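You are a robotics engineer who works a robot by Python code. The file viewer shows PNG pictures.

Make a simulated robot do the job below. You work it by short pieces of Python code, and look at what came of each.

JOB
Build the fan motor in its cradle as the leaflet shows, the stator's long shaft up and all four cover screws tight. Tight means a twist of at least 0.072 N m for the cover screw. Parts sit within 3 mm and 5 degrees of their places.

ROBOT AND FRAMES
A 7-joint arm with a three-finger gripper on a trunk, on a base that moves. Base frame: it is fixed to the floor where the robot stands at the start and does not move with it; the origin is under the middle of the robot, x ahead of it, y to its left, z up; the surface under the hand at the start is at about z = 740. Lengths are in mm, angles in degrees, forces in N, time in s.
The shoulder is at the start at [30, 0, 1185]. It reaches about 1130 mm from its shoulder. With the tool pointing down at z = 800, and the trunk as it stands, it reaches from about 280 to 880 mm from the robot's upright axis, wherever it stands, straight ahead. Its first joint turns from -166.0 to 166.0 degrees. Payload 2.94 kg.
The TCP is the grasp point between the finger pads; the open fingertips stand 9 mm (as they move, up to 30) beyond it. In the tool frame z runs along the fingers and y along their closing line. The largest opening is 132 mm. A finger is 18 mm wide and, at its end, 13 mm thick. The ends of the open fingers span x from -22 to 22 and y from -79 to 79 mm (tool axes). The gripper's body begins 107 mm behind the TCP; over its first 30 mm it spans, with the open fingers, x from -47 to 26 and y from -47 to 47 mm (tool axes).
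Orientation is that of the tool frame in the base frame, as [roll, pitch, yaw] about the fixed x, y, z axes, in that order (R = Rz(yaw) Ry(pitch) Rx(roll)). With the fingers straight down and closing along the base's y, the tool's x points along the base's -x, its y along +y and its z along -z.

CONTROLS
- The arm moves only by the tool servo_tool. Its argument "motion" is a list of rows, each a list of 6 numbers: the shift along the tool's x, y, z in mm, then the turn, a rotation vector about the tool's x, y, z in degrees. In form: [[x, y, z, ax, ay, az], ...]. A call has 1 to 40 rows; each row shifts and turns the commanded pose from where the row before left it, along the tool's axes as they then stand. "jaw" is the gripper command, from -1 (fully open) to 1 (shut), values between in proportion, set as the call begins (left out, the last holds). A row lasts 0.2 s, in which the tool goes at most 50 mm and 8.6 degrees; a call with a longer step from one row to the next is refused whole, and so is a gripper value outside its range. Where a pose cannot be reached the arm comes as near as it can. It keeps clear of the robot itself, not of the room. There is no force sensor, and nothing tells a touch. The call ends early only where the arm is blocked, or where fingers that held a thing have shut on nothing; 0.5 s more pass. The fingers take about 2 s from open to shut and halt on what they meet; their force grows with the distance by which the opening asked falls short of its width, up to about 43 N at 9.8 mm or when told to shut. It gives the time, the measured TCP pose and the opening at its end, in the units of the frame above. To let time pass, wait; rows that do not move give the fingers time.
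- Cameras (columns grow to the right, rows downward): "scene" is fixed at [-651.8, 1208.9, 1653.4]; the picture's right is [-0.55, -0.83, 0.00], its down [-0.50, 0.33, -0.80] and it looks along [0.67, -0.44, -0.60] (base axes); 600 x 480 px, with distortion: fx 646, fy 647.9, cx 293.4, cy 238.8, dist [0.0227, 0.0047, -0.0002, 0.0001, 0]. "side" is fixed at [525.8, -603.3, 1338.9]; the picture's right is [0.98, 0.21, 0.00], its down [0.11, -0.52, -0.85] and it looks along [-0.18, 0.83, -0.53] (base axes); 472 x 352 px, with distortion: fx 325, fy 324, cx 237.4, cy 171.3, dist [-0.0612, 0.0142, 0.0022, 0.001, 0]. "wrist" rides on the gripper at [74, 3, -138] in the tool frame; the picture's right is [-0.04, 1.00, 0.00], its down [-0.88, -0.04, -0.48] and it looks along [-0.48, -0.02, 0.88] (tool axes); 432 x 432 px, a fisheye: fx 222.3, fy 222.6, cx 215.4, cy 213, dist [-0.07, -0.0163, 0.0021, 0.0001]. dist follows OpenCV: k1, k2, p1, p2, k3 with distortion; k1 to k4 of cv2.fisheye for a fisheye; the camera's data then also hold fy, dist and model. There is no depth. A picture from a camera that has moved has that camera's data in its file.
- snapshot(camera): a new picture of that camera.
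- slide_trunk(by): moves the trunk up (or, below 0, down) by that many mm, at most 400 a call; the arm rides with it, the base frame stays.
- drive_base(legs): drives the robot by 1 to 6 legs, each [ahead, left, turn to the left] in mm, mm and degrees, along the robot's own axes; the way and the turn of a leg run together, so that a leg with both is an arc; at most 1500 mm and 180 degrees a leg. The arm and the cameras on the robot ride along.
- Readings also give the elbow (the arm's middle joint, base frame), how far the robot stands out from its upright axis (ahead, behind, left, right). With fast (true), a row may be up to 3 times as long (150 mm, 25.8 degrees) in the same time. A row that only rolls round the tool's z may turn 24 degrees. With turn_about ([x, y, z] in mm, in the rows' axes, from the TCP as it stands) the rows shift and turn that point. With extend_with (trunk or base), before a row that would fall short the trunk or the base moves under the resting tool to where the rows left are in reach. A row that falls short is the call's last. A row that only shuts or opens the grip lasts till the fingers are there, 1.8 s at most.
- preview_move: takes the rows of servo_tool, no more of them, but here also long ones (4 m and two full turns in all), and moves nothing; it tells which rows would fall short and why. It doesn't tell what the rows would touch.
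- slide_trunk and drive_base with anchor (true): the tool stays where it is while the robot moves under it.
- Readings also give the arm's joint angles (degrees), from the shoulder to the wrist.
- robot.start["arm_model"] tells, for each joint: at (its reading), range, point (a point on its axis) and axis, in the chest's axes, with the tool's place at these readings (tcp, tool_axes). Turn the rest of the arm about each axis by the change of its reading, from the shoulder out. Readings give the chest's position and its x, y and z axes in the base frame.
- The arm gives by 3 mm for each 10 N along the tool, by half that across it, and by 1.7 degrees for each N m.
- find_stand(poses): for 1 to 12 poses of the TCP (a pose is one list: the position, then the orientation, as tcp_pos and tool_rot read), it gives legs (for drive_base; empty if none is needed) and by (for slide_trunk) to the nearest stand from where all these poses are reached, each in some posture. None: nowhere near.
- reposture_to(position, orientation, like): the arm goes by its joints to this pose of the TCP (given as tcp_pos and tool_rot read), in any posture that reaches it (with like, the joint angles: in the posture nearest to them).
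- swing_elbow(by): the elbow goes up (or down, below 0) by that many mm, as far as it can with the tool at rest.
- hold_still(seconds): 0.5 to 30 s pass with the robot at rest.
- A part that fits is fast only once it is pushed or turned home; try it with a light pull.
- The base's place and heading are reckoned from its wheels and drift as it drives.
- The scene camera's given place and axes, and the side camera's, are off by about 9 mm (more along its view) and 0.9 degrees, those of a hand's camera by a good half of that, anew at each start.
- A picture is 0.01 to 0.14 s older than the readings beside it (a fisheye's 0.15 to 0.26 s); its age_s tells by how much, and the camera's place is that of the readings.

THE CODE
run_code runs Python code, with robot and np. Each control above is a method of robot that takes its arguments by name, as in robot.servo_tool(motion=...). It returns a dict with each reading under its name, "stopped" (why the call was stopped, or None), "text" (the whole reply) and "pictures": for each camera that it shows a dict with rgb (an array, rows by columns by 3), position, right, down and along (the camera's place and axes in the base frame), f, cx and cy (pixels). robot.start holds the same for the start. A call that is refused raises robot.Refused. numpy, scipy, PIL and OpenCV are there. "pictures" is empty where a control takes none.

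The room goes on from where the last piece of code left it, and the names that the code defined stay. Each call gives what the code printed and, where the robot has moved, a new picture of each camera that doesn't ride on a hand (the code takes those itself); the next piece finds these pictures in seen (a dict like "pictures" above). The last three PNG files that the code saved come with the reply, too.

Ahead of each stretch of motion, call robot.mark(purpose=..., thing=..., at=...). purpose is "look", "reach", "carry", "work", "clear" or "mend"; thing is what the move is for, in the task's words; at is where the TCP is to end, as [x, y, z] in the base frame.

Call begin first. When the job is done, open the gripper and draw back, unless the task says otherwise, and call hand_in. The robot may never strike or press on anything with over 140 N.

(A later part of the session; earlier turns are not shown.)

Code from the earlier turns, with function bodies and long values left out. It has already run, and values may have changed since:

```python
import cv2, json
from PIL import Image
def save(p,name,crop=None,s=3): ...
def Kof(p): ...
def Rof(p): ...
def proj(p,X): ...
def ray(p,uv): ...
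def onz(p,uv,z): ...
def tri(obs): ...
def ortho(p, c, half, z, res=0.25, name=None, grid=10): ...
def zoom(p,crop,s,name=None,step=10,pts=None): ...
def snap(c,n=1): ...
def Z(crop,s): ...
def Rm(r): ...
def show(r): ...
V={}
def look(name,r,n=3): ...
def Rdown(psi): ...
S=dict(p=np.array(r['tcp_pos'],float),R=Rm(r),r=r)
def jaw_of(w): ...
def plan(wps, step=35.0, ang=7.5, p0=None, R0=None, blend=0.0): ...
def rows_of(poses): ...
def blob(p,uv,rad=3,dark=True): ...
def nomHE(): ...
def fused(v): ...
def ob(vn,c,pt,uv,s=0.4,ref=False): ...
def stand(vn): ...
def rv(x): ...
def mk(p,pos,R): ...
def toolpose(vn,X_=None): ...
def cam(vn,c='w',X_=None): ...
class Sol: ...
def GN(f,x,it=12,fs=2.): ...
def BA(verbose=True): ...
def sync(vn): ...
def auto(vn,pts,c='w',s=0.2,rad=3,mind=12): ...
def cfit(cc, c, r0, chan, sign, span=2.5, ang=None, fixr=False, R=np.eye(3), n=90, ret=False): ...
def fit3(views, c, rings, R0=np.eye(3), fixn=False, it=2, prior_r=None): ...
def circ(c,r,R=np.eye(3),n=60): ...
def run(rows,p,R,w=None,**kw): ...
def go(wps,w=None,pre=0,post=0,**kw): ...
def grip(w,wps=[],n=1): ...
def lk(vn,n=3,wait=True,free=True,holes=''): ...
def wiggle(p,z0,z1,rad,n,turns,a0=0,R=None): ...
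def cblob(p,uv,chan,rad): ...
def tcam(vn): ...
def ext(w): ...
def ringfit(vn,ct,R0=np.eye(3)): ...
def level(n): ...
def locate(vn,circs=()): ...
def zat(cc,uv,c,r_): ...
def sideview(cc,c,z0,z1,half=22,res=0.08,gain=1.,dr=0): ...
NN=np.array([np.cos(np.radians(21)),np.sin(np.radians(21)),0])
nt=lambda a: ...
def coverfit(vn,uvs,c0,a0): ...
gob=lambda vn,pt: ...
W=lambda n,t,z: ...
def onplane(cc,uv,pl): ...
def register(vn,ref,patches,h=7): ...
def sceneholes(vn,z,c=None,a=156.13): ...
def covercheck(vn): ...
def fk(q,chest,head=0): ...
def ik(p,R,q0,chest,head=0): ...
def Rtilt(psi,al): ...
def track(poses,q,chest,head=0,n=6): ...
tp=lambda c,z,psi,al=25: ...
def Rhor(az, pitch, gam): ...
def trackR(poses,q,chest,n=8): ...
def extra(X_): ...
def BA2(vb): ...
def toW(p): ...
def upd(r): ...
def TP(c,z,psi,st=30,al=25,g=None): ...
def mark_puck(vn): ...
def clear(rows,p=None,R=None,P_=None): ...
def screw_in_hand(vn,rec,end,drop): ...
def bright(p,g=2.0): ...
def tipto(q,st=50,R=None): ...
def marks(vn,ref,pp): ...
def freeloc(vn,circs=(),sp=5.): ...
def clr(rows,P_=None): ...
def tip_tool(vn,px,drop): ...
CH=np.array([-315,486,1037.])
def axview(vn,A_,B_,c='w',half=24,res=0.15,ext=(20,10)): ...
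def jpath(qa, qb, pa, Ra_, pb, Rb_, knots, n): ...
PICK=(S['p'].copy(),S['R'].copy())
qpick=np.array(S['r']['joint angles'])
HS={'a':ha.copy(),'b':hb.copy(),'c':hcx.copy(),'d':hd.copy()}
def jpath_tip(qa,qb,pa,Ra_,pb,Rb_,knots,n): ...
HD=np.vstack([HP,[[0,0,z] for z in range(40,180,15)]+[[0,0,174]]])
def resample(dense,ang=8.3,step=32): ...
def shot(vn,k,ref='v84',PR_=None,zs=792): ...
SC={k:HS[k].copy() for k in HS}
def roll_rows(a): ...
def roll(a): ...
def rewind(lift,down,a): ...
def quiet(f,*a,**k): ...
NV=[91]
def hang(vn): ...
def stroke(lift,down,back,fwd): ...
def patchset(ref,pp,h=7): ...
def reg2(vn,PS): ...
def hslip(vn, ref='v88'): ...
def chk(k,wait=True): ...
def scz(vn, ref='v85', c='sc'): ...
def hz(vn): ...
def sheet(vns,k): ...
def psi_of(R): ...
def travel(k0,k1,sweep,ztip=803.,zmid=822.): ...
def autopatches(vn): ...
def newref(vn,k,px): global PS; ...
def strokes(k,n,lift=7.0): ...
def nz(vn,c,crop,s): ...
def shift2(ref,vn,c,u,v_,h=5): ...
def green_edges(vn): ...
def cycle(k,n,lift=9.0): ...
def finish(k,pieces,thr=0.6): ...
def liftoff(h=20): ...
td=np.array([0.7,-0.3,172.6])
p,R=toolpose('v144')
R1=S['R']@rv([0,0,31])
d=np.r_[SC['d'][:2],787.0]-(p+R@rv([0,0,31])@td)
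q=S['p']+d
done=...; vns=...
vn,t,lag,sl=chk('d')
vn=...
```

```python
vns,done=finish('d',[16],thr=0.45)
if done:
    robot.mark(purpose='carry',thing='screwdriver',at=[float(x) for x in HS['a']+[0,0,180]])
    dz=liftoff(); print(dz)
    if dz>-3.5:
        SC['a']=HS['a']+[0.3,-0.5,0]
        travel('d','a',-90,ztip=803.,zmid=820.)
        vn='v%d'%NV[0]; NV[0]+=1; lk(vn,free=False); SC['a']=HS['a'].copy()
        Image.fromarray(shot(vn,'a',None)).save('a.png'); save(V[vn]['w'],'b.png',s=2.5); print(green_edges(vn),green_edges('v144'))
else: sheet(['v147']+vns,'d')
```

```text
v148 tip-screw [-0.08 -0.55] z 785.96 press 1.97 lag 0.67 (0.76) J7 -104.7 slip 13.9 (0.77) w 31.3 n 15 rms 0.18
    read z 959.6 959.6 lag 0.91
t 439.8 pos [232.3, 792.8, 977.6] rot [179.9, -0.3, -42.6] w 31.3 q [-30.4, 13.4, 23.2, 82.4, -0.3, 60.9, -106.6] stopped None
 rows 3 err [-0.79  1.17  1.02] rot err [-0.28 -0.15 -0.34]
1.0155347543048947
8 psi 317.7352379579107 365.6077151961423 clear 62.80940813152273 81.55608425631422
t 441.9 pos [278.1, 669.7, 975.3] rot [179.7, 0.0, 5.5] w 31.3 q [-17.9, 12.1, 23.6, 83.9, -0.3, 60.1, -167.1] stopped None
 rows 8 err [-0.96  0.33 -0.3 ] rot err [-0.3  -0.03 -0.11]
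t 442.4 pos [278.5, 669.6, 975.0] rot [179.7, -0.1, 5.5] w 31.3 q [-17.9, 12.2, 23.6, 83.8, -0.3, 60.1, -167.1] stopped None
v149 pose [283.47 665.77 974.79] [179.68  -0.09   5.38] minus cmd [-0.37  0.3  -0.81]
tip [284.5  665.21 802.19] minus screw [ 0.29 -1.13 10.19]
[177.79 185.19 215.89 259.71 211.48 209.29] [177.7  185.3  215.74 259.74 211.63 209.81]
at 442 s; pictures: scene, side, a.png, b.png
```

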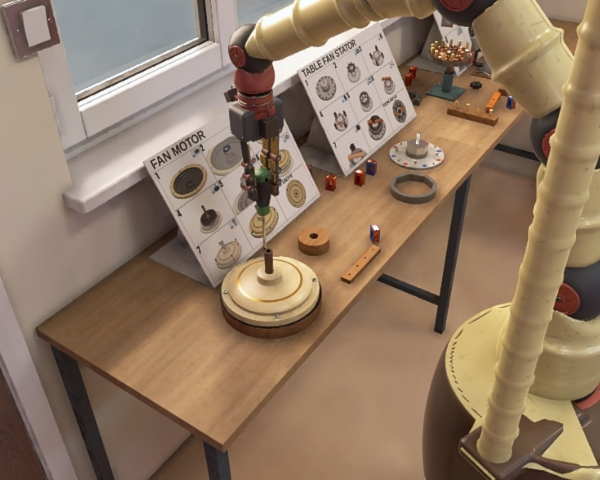

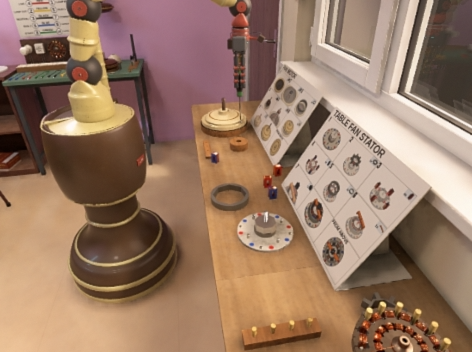

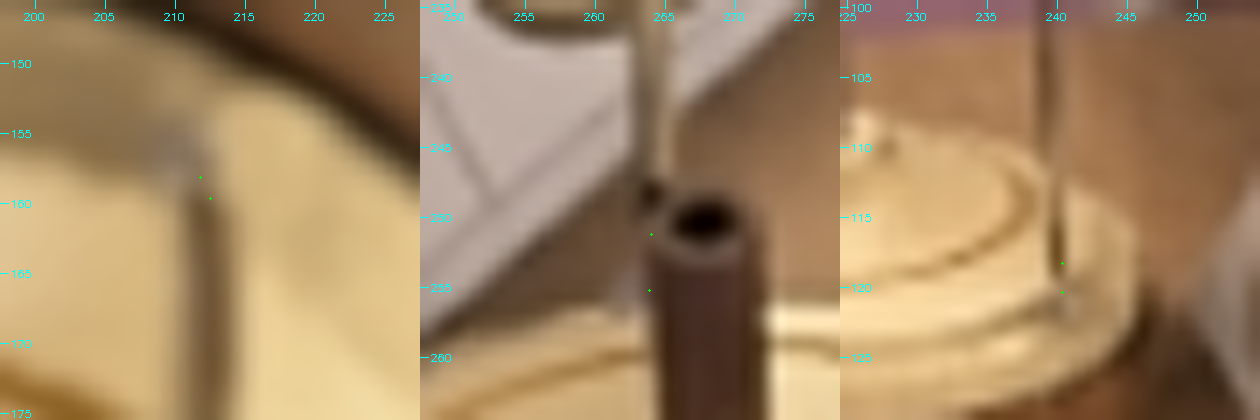

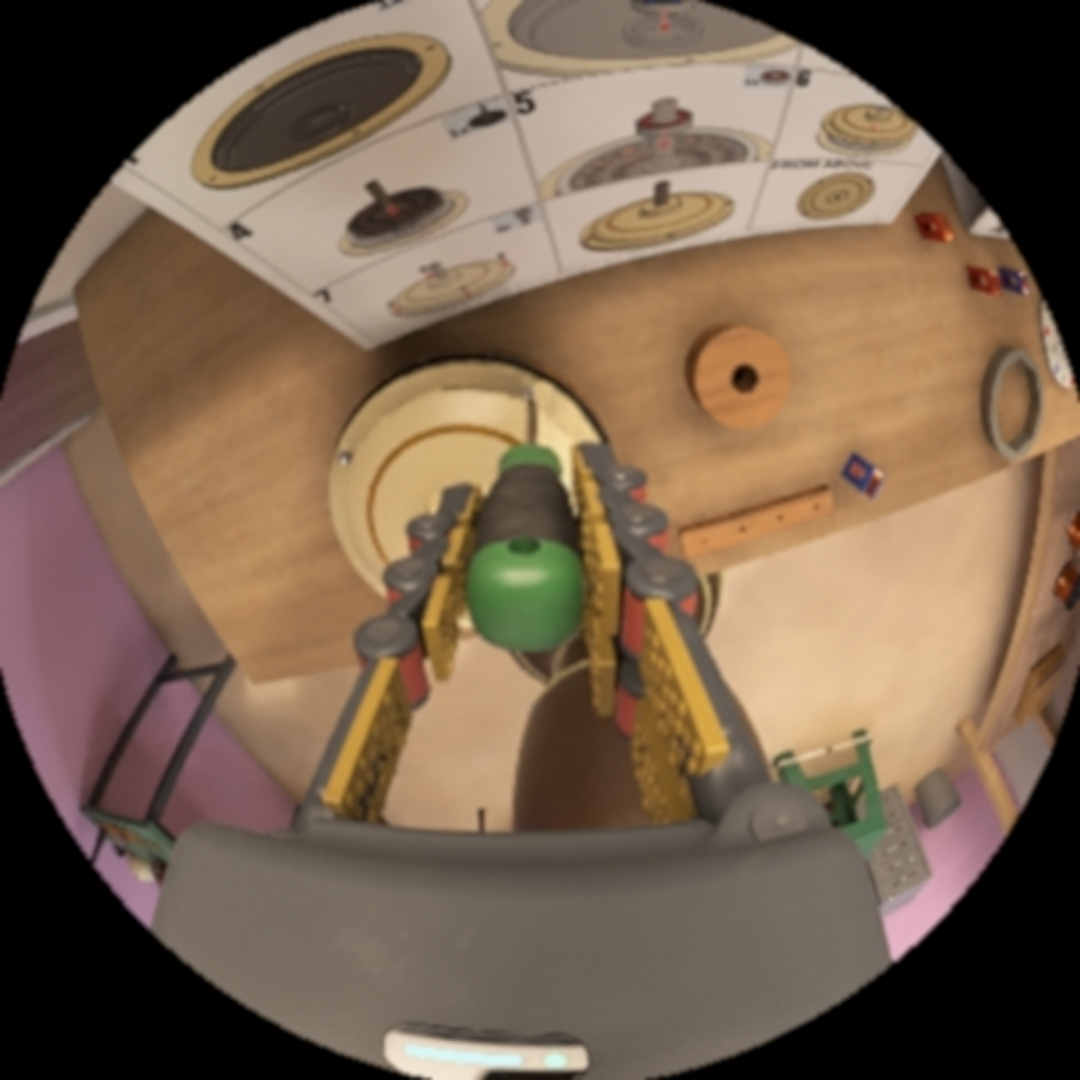

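```python
def chroma(vn,g,rad=4.5):
    im=V[vn]['w']['rgb'].astype(float); c=cv2.GaussianBlur(im[:,:,2]/(im[:,:,0]+1),(0,0),0.6); u=np.array(g,float)
    vv,uu=np.mgrid[:432,:432]
    for _ in range(5):
        r_=np.hypot(uu-u[0],vv-u[1]); bg=np.median(c[(r_>rad)&(r_<rad+2)]); w_=np.clip(c-bg-0.25*(c[r_<rad].max()-bg),0,None)*(r_<rad); u=np.array([(w_*uu).sum(),(w_*vv).sum()])/w_.sum()
    return u,c
o=[]
for k,g in [('v84',(213.3,156.5)),('v103',(212.8,157.2)),('v130',(211.7,157.1)),('v144',(211.8,158.4)),('v149',(210.6,157))]:
    u,c=chroma(k,g); print(k,g,u); o.append(zoom({'rgb':np.repeat(np.clip((c-0.45)*600,0,255).astype(np.uint8)[:,:,None],3,2)},(202,148,222,168),14,step=5,pts=[u]))
Image.fromarray(np.hstack(o)).save('b.png')
td=np.array([0.7,-0.3,172.6]); tm=np.array([0.5,-0.2,172.6])
p,R=newref('v149','a',0.5*(u+[210.7,157.1]))
d=np.r_[SC['a'][:2],792.0]-(p+R@tm); print(d)
if np.linalg.norm(d[:2])<4:
    robot.mark(purpose='work',thing='cover screw',at=[float(x) for x in S['p']+d-[0,0,6]])
    q=S['p']+d
    go([(q+[0,0,3.0],None,4)])
    vn,t,lag,sl=chk('a')
    Image.fromarray(shot(vn,'a',None)).save('a.png')
```

```text
v84 (213.3, 156.5) [215.45 156.46]
v103 (212.8, 157.2) [211.89 156.47]
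v130 (211.7, 157.1) [211.92 157.37]
v144 (211.8, 158.4) [211.03 156.7 ]
v149 (210.6, 157) [211.1  156.58]
16 screw [285.92 667.88 790.6 ] tip-screw [-1.42 -2.67 11.59]
[  1.61   2.79 -10.19]
t 443.3 pos [280.8, 672.5, 967.6] rot [179.7, -0.1, 5.5] w 31.3 q [-18.1, 12.7, 23.9, 83.7, -0.3, 59.5, -166.9] stopped None
 rows 2 err [ 0.13  0.34 -0.81] rot err [-0.29 -0.13 -0.11]
v150 tip-screw [0.05 0.36] z 795.48 press -0.33 lag -0.23 (-0.11) J7 -166.8 slip -1.9 (0.70) w 31.3 n 16 rms 0.07
tip [285.97 668.24 795.48] minus screw [0.05 0.36 3.48]
at 444 s; pictures: scene, side, b.png, a.png
```

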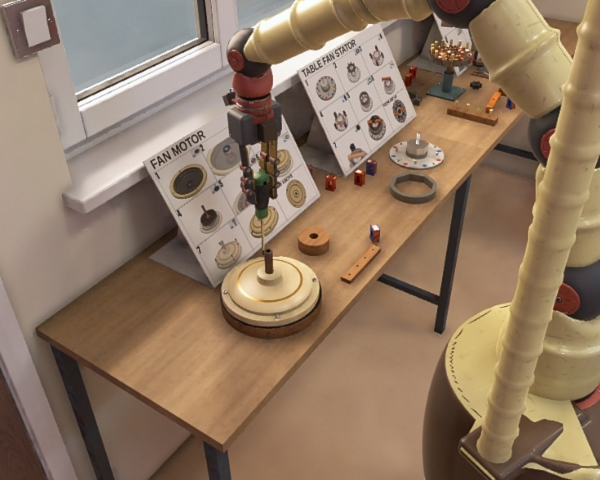

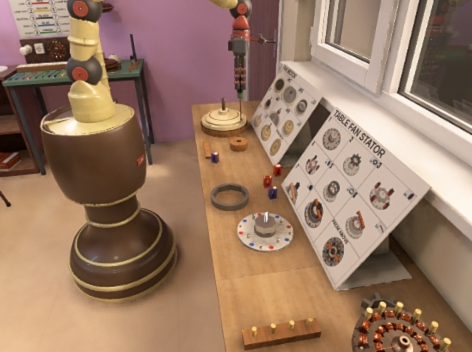

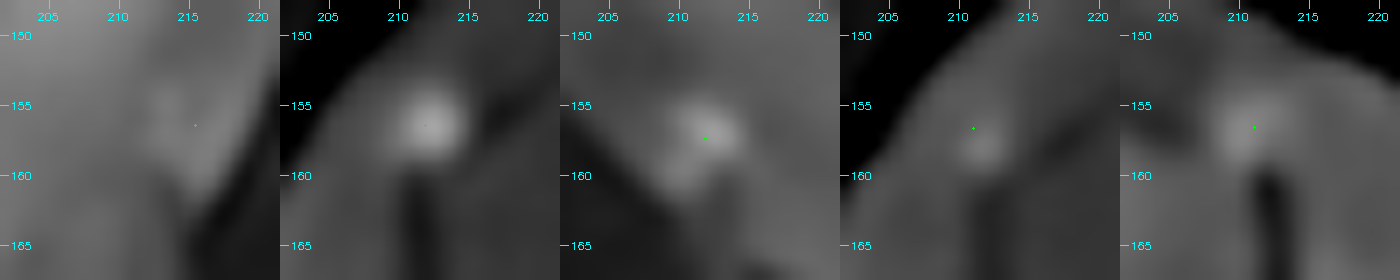

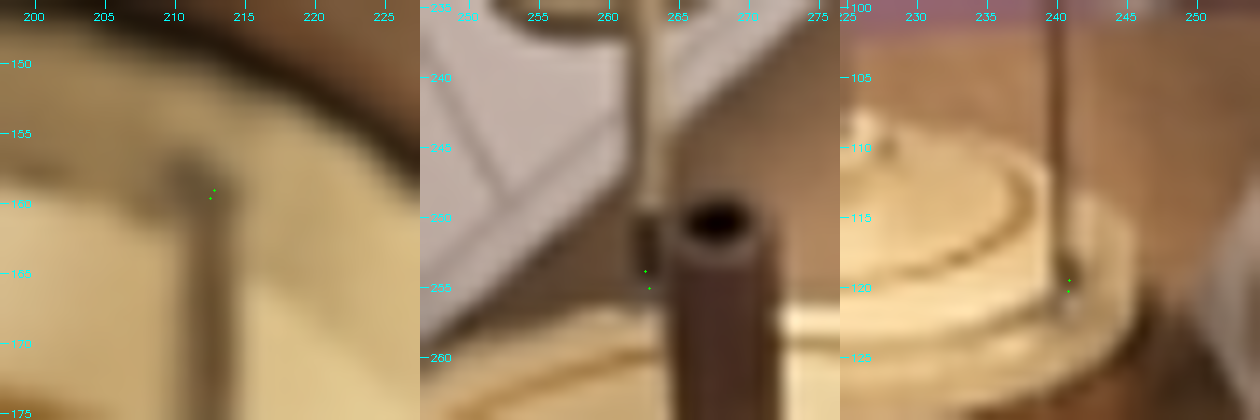

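```python
q=S['p'].copy()
go([(q+[0,0,-4],None),(q+[0,0,-8.0],None)])
vn0,t0_,lag,sl=chk('a')
assert t0_[2]<793.4
rows=roll_rows(274)+[[0,0,-9.0,0,0,0]]+roll_rows(-274)+[[0,0,9.6,0,0,0]]
quiet(run,rows,S['p']-[0,0,0.6],S['R']); vn,t,lag,sl=chk('a')
if 0.3<t0_[2]-t[2]<2.6 and t[2]>789.3: ok=cycle('a',5)
else: sheet([vn0,vn],'a')
```

```text
t 444.5 pos [279.8, 672.6, 964.6] rot [179.8, -0.1, 5.3] w 31.3 q [-18.1, 12.9, 24.1, 83.6, -0.2, 59.0, -166.8] stopped None
 rows 2 err [-0.87  0.44  4.19] rot err [-0.19 -0.12 -0.31]
v151 tip-screw [0.04 0.76] z 792.03 press 4.22 lag -0.24 (-0.31) J7 -166.8 slip -1.9 (0.70) w 31.3 n 16 rms 0.08
v152 tip-screw [0.15 0.86] z 790.58 press 3.37 lag 0.03 (-0.01) J7 -167.2 slip -2.0 (0.72) w 31.3 n 16 rms 0.08
v153 tip-screw [0.08 0.85] z 789.92 press 3.30 lag -0.10 (-0.11) J7 -167.0 slip -2.0 (0.71) w 31.3 n 16 rms 0.09
v154 tip-screw [-0.2   0.82] z 789.30 press 3.30 lag 0.01 (0.09) J7 -167.3 slip -2.2 (0.69) w 31.3 n 16 rms 0.09
v155 tip-screw [-0.01  0.63] z 788.65 press 3.24 lag -0.05 (-0.11) J7 -167.1 slip -2.2 (0.69) w 31.3 n 16 rms 0.09
v156 tip-screw [0.19 0.58] z 788.03 press 3.22 lag -0.01 (-0.01) J7 -167.2 slip -2.1 (0.70) w 31.3 n 16 rms 0.09
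v157 tip-screw [0.09 0.7 ] z 787.45 press 3.24 lag -0.17 (-0.21) J7 -166.9 slip -2.2 (0.73) w 31.3 n 16 rms 0.08
at 482 s; pictures: scene, side, a.png
```

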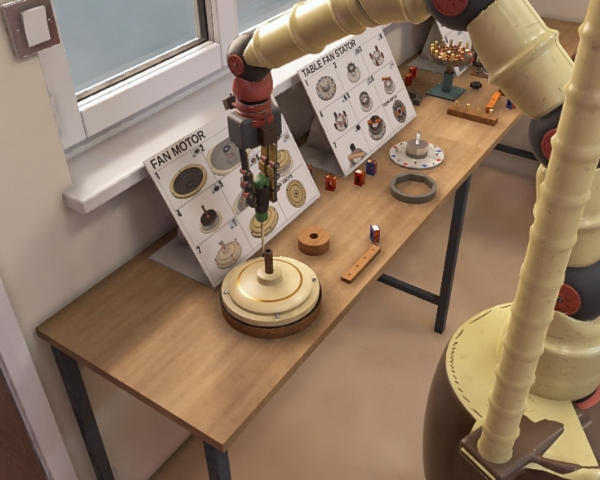

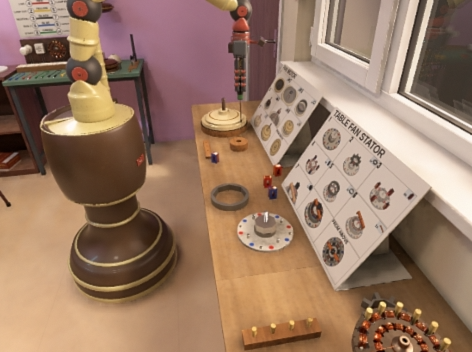

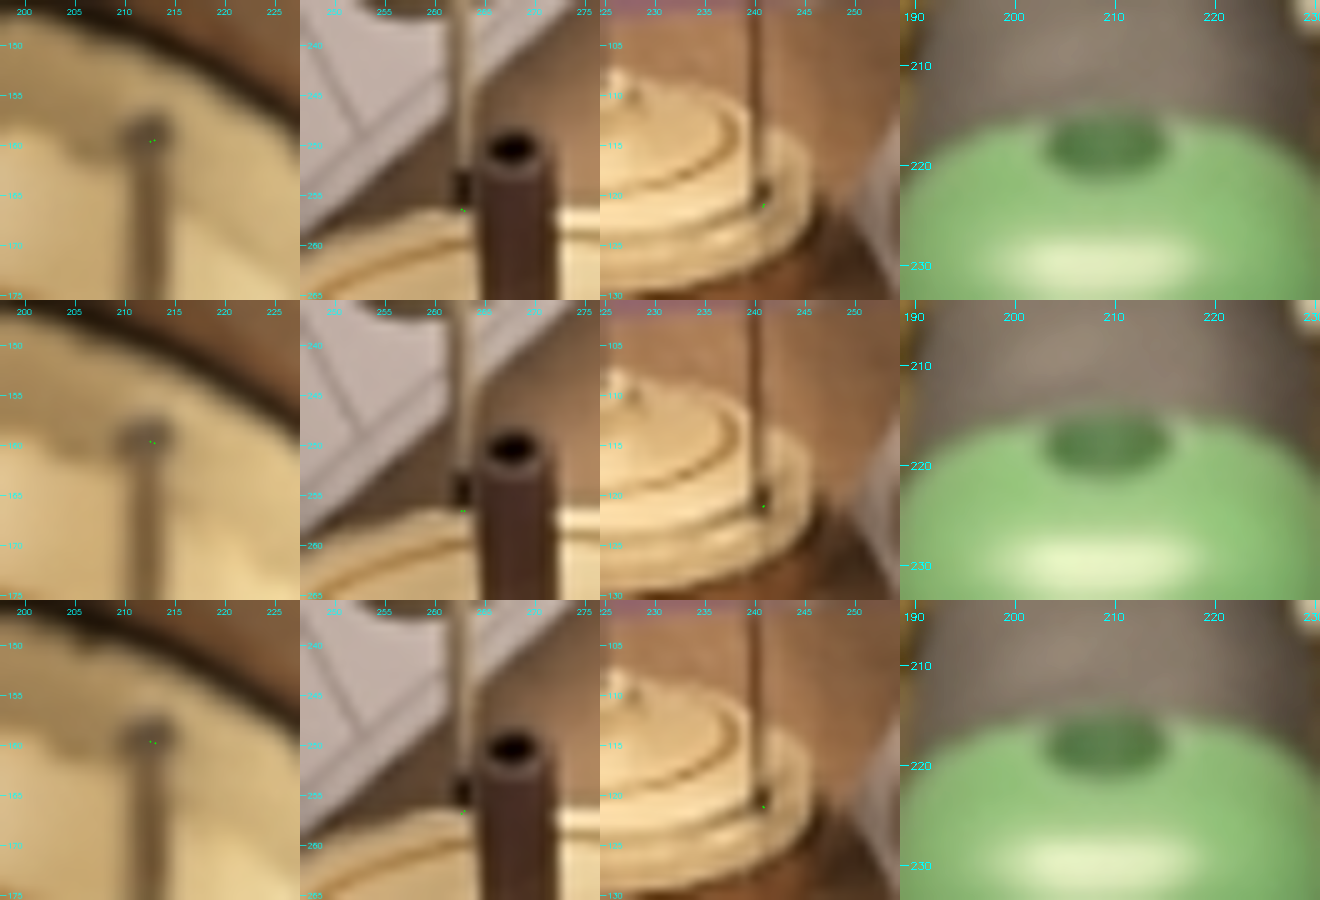

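```python
vns,done=finish('a',[224,40,24,24,24],thr=0.68); sheet(vns[-3:],'a'); print(done)
```

```text
v158 tip-screw [-1.02  1.27] z 785.71 press 2.50 lag 0.27 (-0.01) J7 57.2 slip -2.6 (0.78) w 31.3 n 10 rms 0.21
    read z 960.5 960.5 lag 0.09
v159 tip-screw [-0.9  1.9] z 785.73 press 2.50 lag 0.33 (0.39) J7 96.6 slip -2.5 (0.81) w 31.3 n 10 rms 0.17
    read z 960.5 960.5 lag 0.44
v160 tip-screw [-0.8   1.78] z 786.68 press 3.46 lag 0.34 (0.19) J7 120.7 slip -2.0 (0.85) w 31.3 n 12 rms 0.15
    read z 960.5 960.5 lag 0.39
v161 tip-screw [-0.49  1.62] z 786.97 press 3.75 lag 0.92 (0.79) J7 144.3 slip -1.9 (0.84) w 31.3 n 12 rms 0.12
    read z 960.5 960.5 lag 0.84
True
at 488 s; pictures: scene, side, a.png
```

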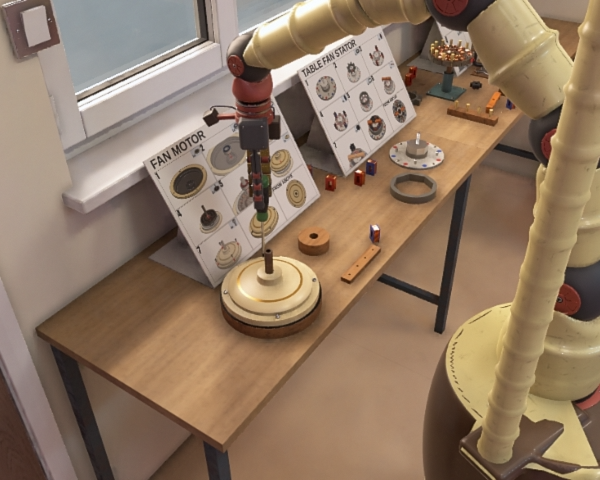

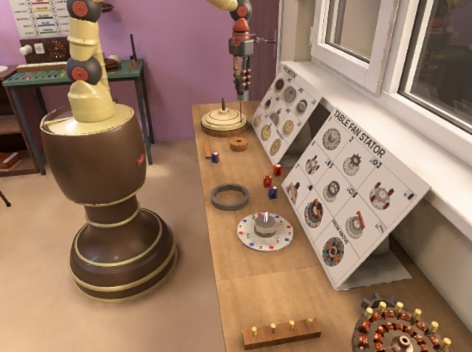

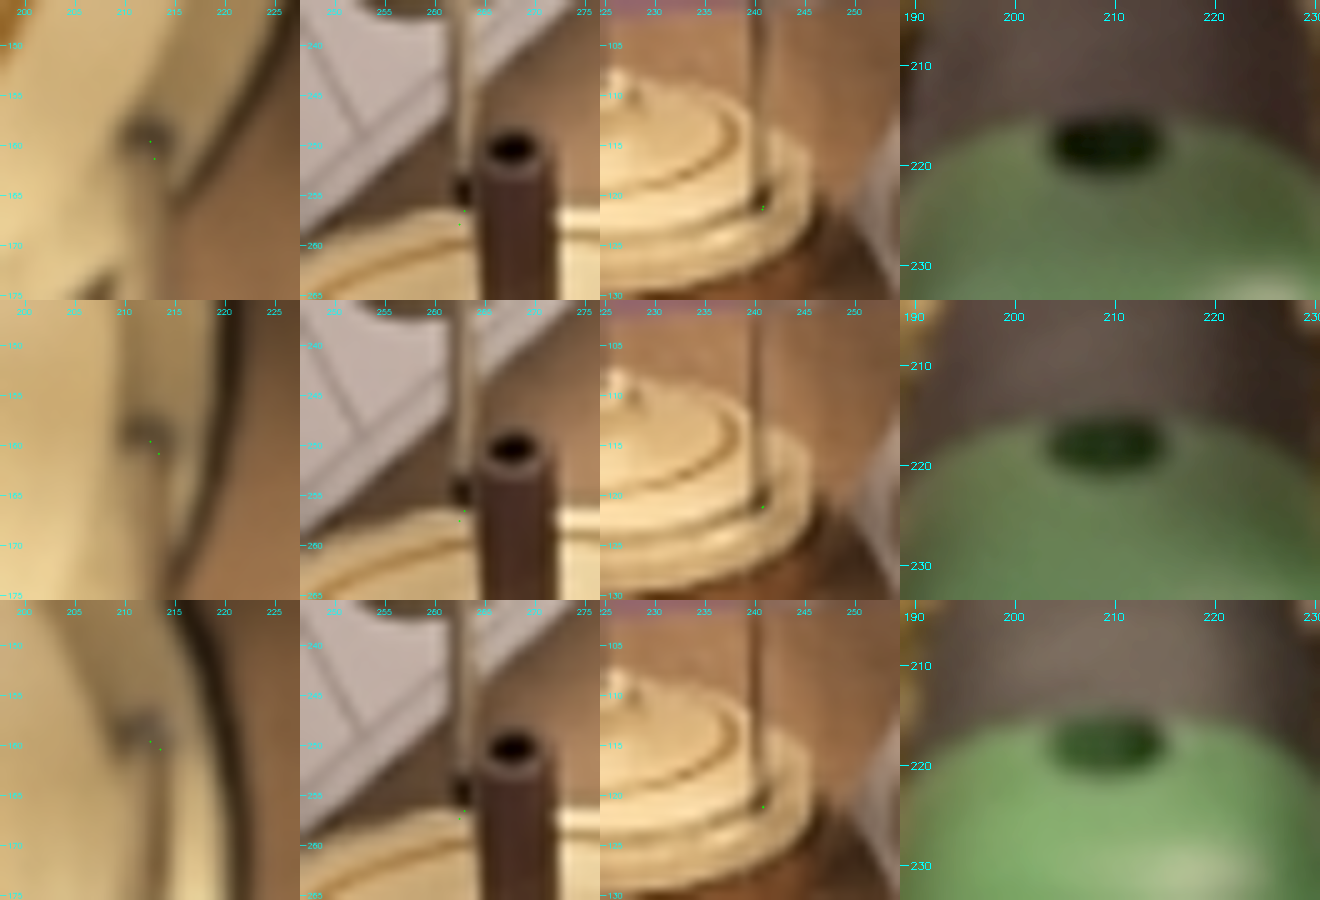

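```python
robot.mark(purpose='carry',thing='screwdriver',at=[float(x) for x in PICK[0]])
dz=liftoff(22); print(dz); assert dz>-3.5
lk('v162',free=False,wait=False); NV[0]=163
p0=S['p'].copy(); R0=S['R'].copy(); qn=np.array(S['r']['joint angles'])
pe=PICK[0]+[0,0,22]
poses=[(p0,R0)]+resample(jpath_tip(qn,qpick,p0+[0,0,14],R0,pe,PICK[1],{0.3:(322,570,832),0.6:(372,465,825),0.85:(418,385,796)},1200),ang=7.5,step=32)+[(PICK[0]+[0,0,6],PICK[1])]
rows=rows_of(poses); ma=np.max([np.linalg.norm(r_[3:]) for r_ in rows]); m,l=clr(rows,HD); print(len(rows),ma,m,l)
q=qn; cm=[]
for i,(a,B_) in enumerate(poses):
    q,e=ik(a,B_,q,CH); Q=a+HD@B_.T; over=Q[:,:2]@NN[:2]>300
    cm.append(np.hypot(np.linalg.norm(Q[:,:2]-[243,392],axis=1),np.maximum(Q[:,2]-785,0)).min())
    if i%2==0 or i>len(poses)-4: print(i,a.round(0),(a+B_@td).round(0),q.round(0),Q[over,2].min().round(),round(cm[-1]))
t_=robot.preview_move(motion=rows)['text']; print(t_[:400])
if ma<8.6 and m>20 and l>20 and min(cm)>45 and 'every row' in t_:
    run(rows,poses[-1][0],PICK[1])
    lk('v163',free=False)
    save(V['v163']['w'],'a.png',s=2.5)
```

```text
t 490.1 pos [279.3, 672.3, 977.3] rot [179.8, 0.0, 56.3] w 31.3 q [-18.1, 11.7, 24.4, 83.0, -0.2, 60.5, 142.1] stopped None
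 rows 3 err [-1.37  0.14 -0.51] rot err [-0.11 -0.17 -0.31]
-0.51014526389406
v162 pose [283.51 668.11 976.95] [179.76   0.    56.25] minus cmd [-1.94 -0.15 -0.86]
25 7.583994272716195 81.93361486362704 26.5489193561627
0 [285. 668. 978.] [286. 669. 805.] [-18.  11.  30.  77.  -0.  62. 142.] 803.0 280
2 [305. 643. 994.] [290. 655. 822.] [-13.  15.  28.  71.   5.  70. 133.] 820.0 268
4 [339. 589. 992.] [300. 626. 828.] [ -4.  25.  24.  62.  13.  82. 120.] 825.0 244
6 [365. 532. 982.] [311. 597. 831.] [  4.  34.  21.  54.  20.  91. 109.] 829.0 220
8 [380. 472. 964.] [323. 568. 832.] [ 12.  43.  19.  48.  28.  98. 100.] 830.0 195
10 [384. 413. 942.] [336. 537. 831.] [ 19.  49.  18.  45.  36. 102.  92.] 829.0 171
12 [378. 356. 915.] [352. 503. 829.] [ 27.  53.  18.  46.  45. 103.  82.] 827.0 151
14 [362. 309. 887.] [369. 470. 826.] [ 33.  54.  20.  52.  54. 100.  70.] 824.0 135
16 [342. 277. 862.] [386. 438. 820.] [39. 52. 23. 60. 63. 95. 56.] 818.0 127
18 [322. 257. 836.] [404. 407. 809.] [43. 49. 27. 69. 73. 90. 41.] 798.0 123
20 [302. 259. 815.] [417. 386. 797.] [46. 45. 31. 80. 84. 86. 24.] 789.0 113
22 [284. 279. 796.] [426. 376. 783.] [45. 41. 36. 91. 99. 83.  4.] 769.0 92
23 [277. 292. 788.] [430. 372. 775.] [ 44.  40.  38.  97. 108.  84.  -6.] 760.0 79
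24 [272. 309. 780.] [432. 371. 767.] [ 41.  39.  40. 102. 118.  85. -15.] 751.0 59
25 [272. 309. 764.] [432. 371. 751.] [ 41.  42.  39. 100. 118.  86. -16.] 735.0 58
every row is in reach
t 496.1 pos [264.5, 313.2, 764.4] rot [108.8, -74.3, 92.8] w 31.3 q [41.6, 30.8, 56.2, 90.2, 117.5, 83.9, -12.5] stopped None
 rows 25 err [-2.78  0.36 -0.05] rot err [-0.25  0.29  0.15]
t 496.6 pos [264.4, 313.1, 764.4] rot [108.7, -74.3, 93.0] w 31.3 q [41.7, 30.8, 56.2, 90.2, 117.4, 83.9, -12.5] stopped None
v163 pose [269.28 309.1  764.72] [108.52 -74.32  93.04] minus cmd [-2.46  0.14  0.27]
at 497 s; pictures: scene, side, a.png
```

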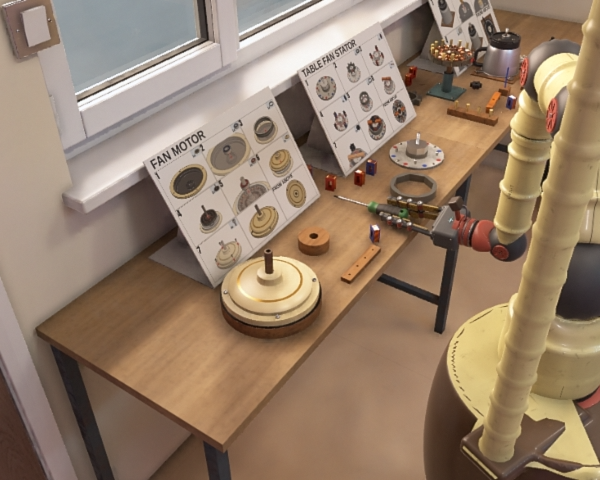

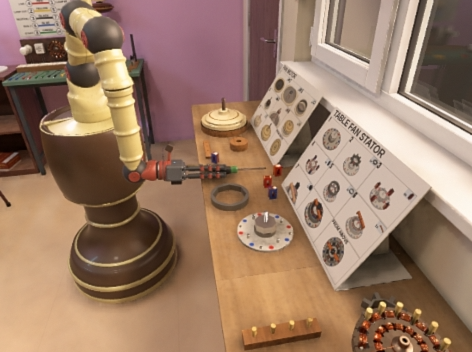

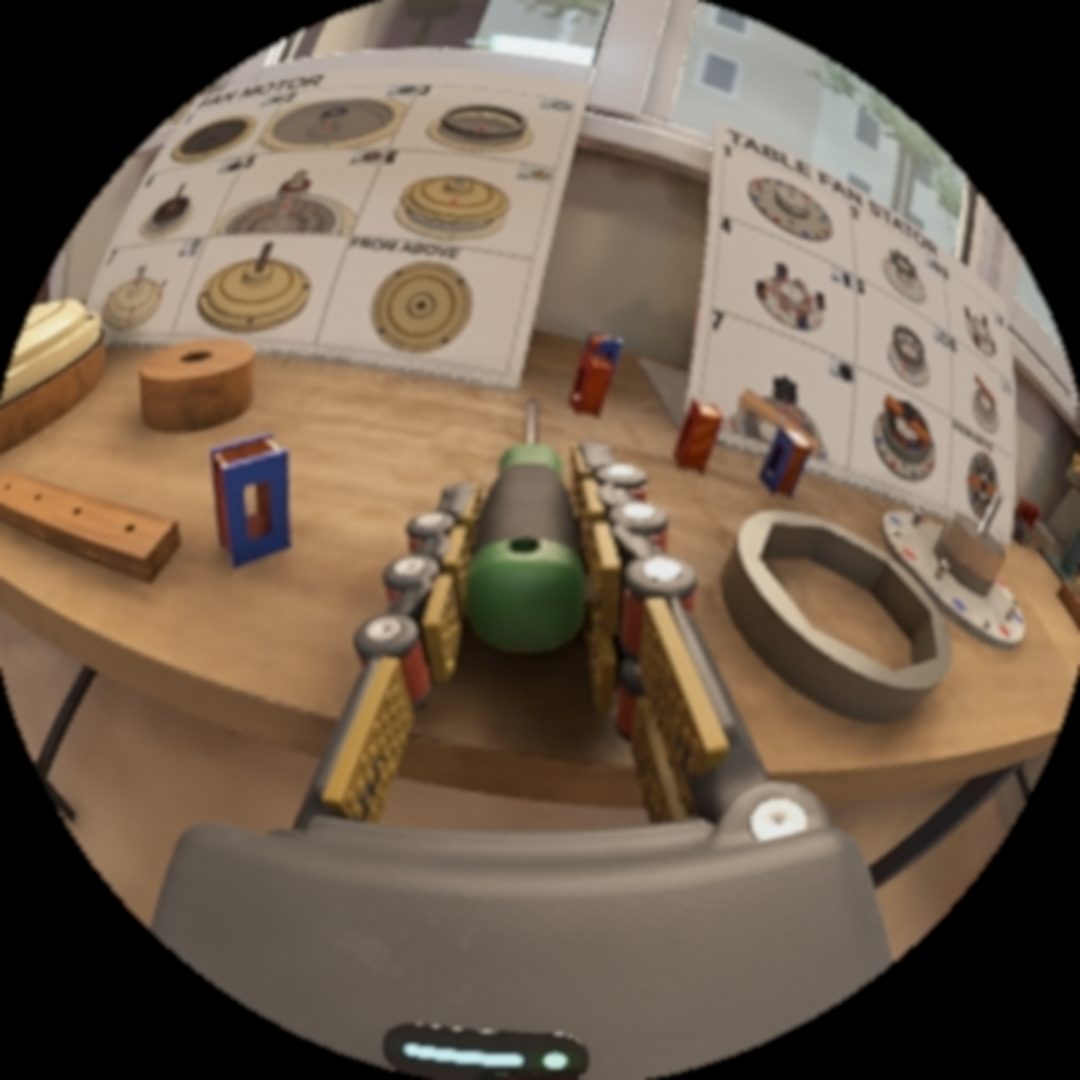

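```python
marks('v163','v83',[((125,518),751),((73,502),751),((195,350),769.4),((421,300),'L'),((262,252),'L'),((518,380),'L'),((293,178),'L')])
dz=toolpose('v163')[0][2]-toolpose('v83')[0][2]; print(dz)
go([(S['p']-[0,0,float(np.clip(dz-0.4,4,5.6))],None,3)])
robot.mark(purpose='clear',thing='screwdriver',at=[float(x) for x in S['p']-95*S['R'][:,2]+[0,0,70]])
grip(42)
lk('v164',free=False)
Image.fromarray(np.hstack([zoom(V[k]['w'],(165,150,260,275),6) for k in ('v82','v164')])).save('a.png')
```

```text
v163 d [-0.12 -0.42 -0.02  0.02  0.02 -0.1 ] rms [0.11 0.15 0.13 0.13 0.05 0.15 0.05] pose [269.16 308.67 764.7 ] [108.59 -74.34  92.87]
5.419422663783621
t 497.2 pos [265.0, 312.7, 760.1] rot [106.6, -74.3, 94.6] w 31.3 q [41.4, 31.7, 56.6, 89.5, 118.2, 84.8, -13.2] stopped None
 rows 2 err [-2.28 -0.14  0.67] rot err [-0.21 -0.3  -0.17]
t 498.0 pos [265.0, 312.6, 759.9] rot [106.8, -74.4, 94.3] w 42.5 q [41.4, 31.8, 56.6, 89.4, 118.2, 84.7, -13.1] stopped None
 rows 1 err [-2.28 -0.24  0.47] rot err [-0.12 -0.24 -0.27]
t 498.5 pos [265.0, 312.7, 759.9] rot [106.8, -74.4, 94.3] w 42.5 q [41.4, 31.8, 56.6, 89.4, 118.2, 84.7, -13.1] stopped None
v164 pose [270.18 308.36 759.17] [106.72 -74.44  94.28] minus cmd [-1.56 -0.6  -0.26]
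at 499 s; pictures: scene, side, a.png
```

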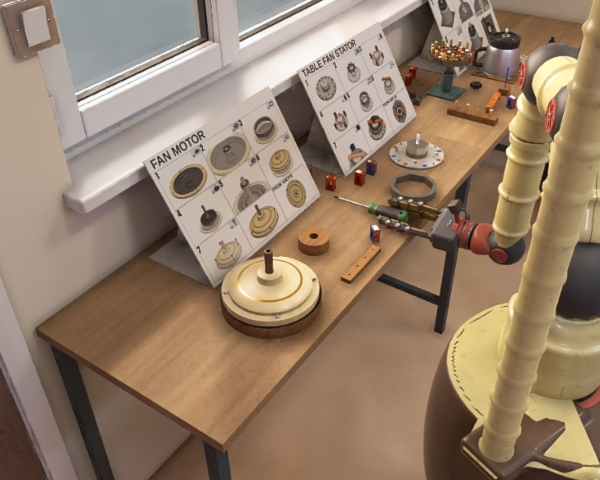

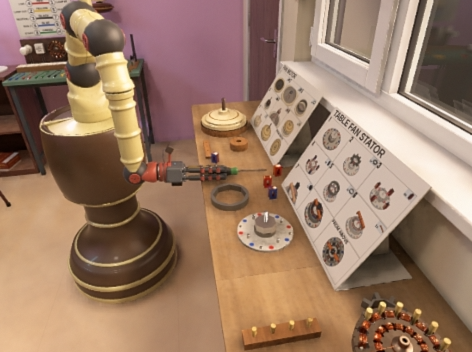

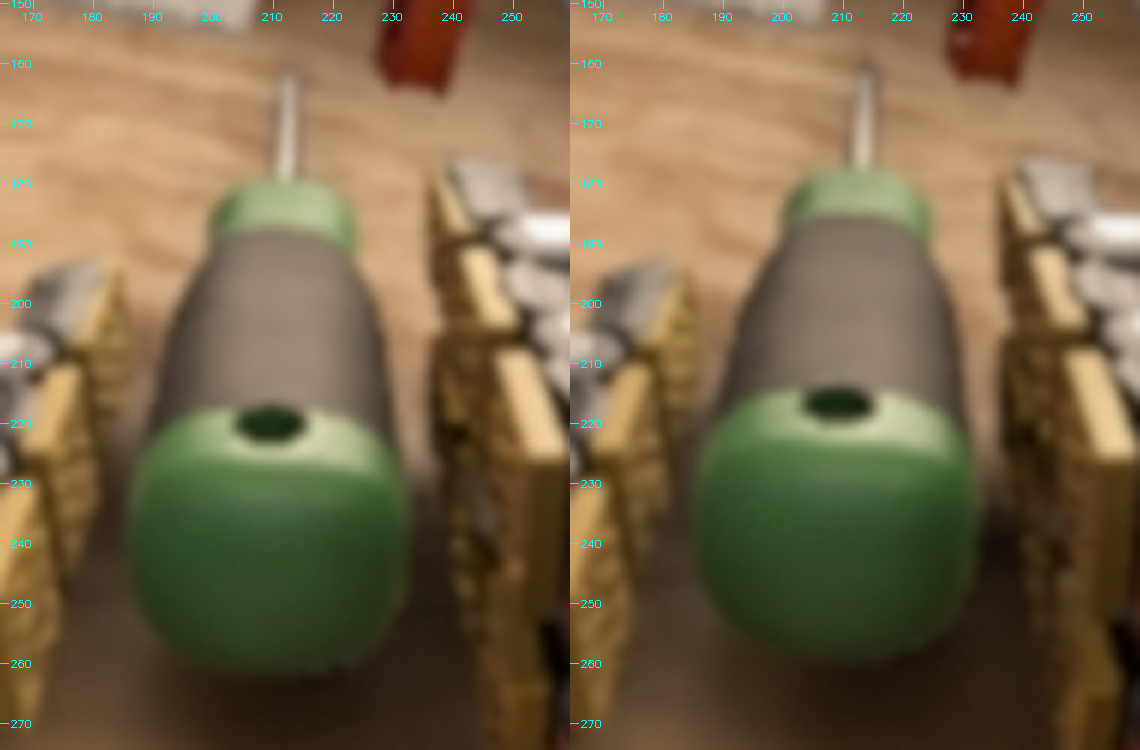

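```python
p0=S['p'].copy(); R0=S['R']
go([(p0-18*R0[:,2]+6*R0[:,0],None,20),(p0-62*R0[:,2]+32*R0[:,0],None,28)])
go([(p0-90*R0[:,2]+[0,0,120],None,35)],w=132,post=1)
lk('v165',free=False)
Image.fromarray(np.hstack([nz(k,'sc',(212,240,330,345),6) for k in ('v83','v165')])).save('a.png')
st=robot.start['pictures']
Image.fromarray(np.hstack([zoom(st['side'],(170,80,472,352),2.5,step=50),zoom(V['v165']['sd'],(170,80,472,352),2.5,step=50)])).save('b.png')
Image.fromarray(np.hstack([zoom(V['v162']['w'],(60,60,330,330),3,step=50),zoom(V['v165']['w'],(0,0,432,432),810/432,step=50)])).save('c.png')
for nm,c,u,v_ in [('shaft top','sc',268,251),('boss','sc',269,280),('left edge','sc',221,283),('right edge','sc',321,293),('front edge','sc',260,324),('cradle front','sc',268,337),('cradle left','sc',227,320),('shaft top','sd',223,98),('left','sd',201,121),('right','sd',246,120)]:
    print(nm,c,shift2('v83','v165',c,u,v_,4))
```

```text
t 499.6 pos [208.9, 300.4, 796.1] rot [107.7, -74.6, 93.6] w 42.5 q [48.9, 24.7, 57.4, 96.8, 110.6, 85.1, -13.9] stopped None
 rows 3 err [-0.07  1.04  0.81] rot err [ 0.07  0.01 -0.11]
t 501.3 pos [179.9, 281.5, 888.7] rot [108.2, -74.4, 92.9] w 131.2 q [53.9, 12.0, 52.9, 106.8, 105.0, 83.1, -7.0] stopped None
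 rows 4 err [-3.55  0.59  1.99] rot err [-0.14  0.14 -0.32]
t 501.8 pos [180.0, 281.6, 888.7] rot [108.1, -74.4, 93.0] w 131.2 q [53.9, 12.0, 52.9, 106.8, 105.0, 83.1, -7.0] stopped None
v165 pose [185.02 277.08 887.93] [108.09 -74.44  93.03] minus cmd [-2.86 -0.02  1.22]
shaft top sc [-0.26  0.17]
boss sc [-0.13  0.09]
left edge sc [-0.47  0.37]
right edge sc [-0.13 -0.54]
front edge sc [-0.25  0.09]
cradle front sc [ 0.02 -0.02]
cradle left sc [-0.03 -0.04]
shaft top sd [-0.08 -0.07]
left sd [0.13 0.18]
right sd [0.13 0.08]
at 502 s; pictures: scene, side, a.png, b.png, c.png
```

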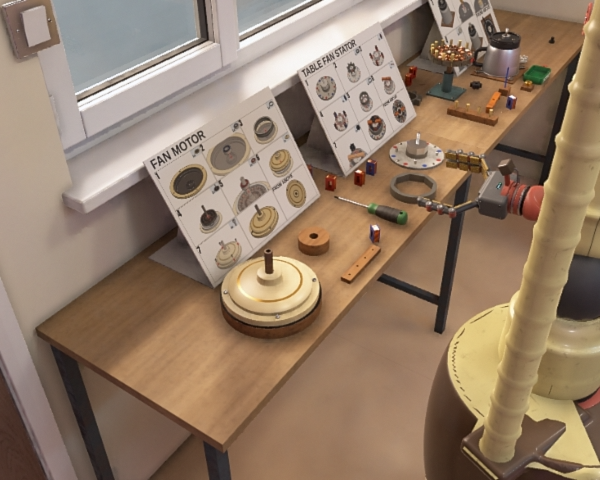

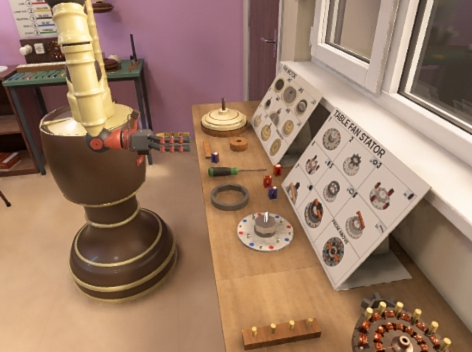

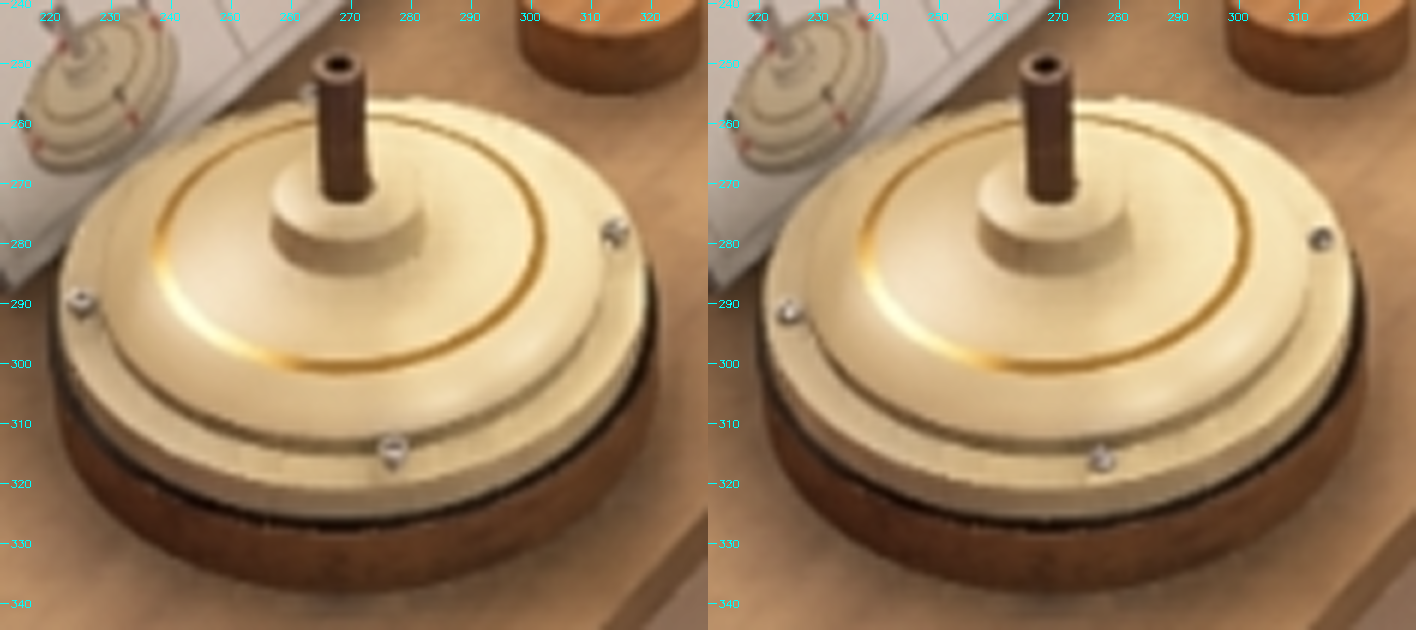

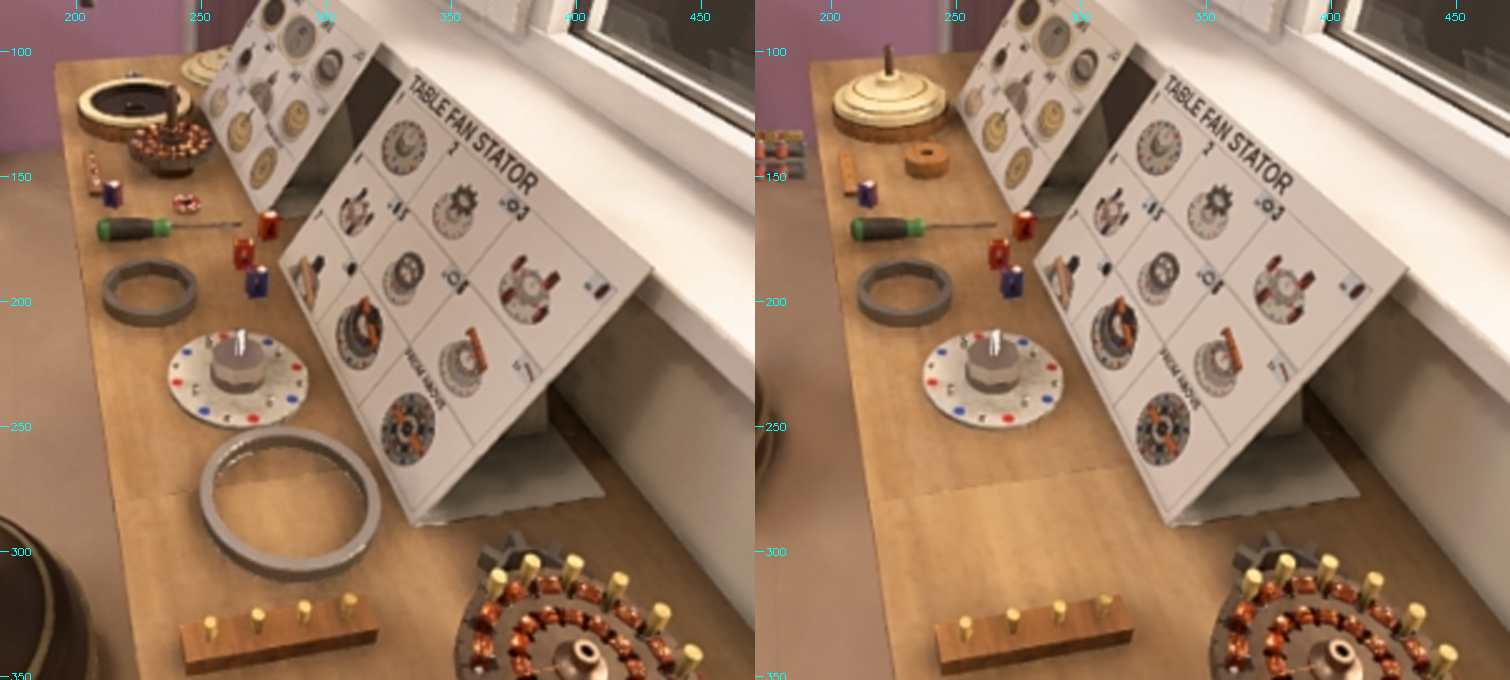

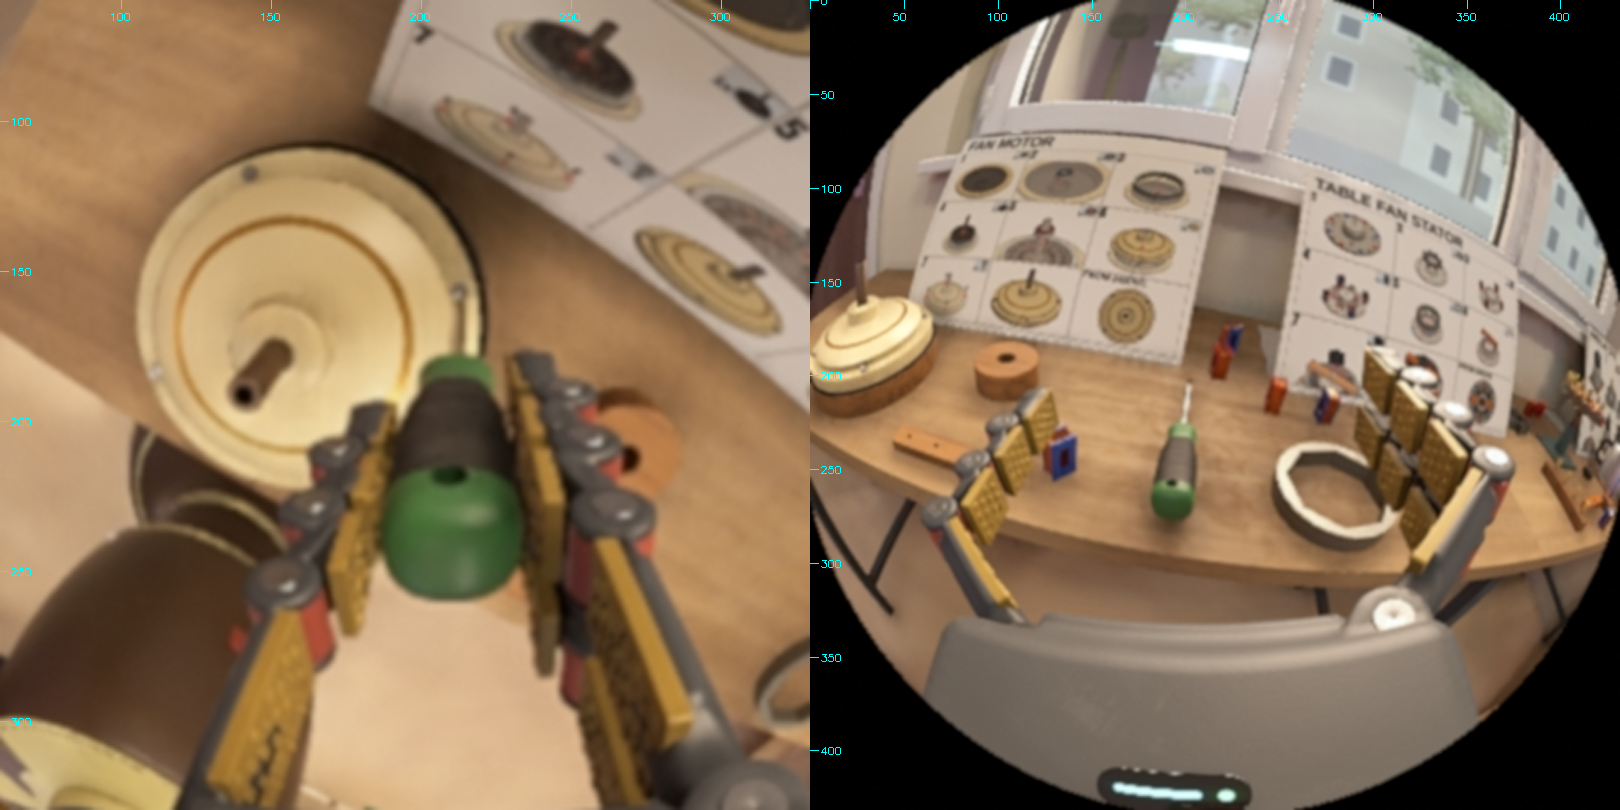

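Request:
hand_in()

```text
Handed in.
```

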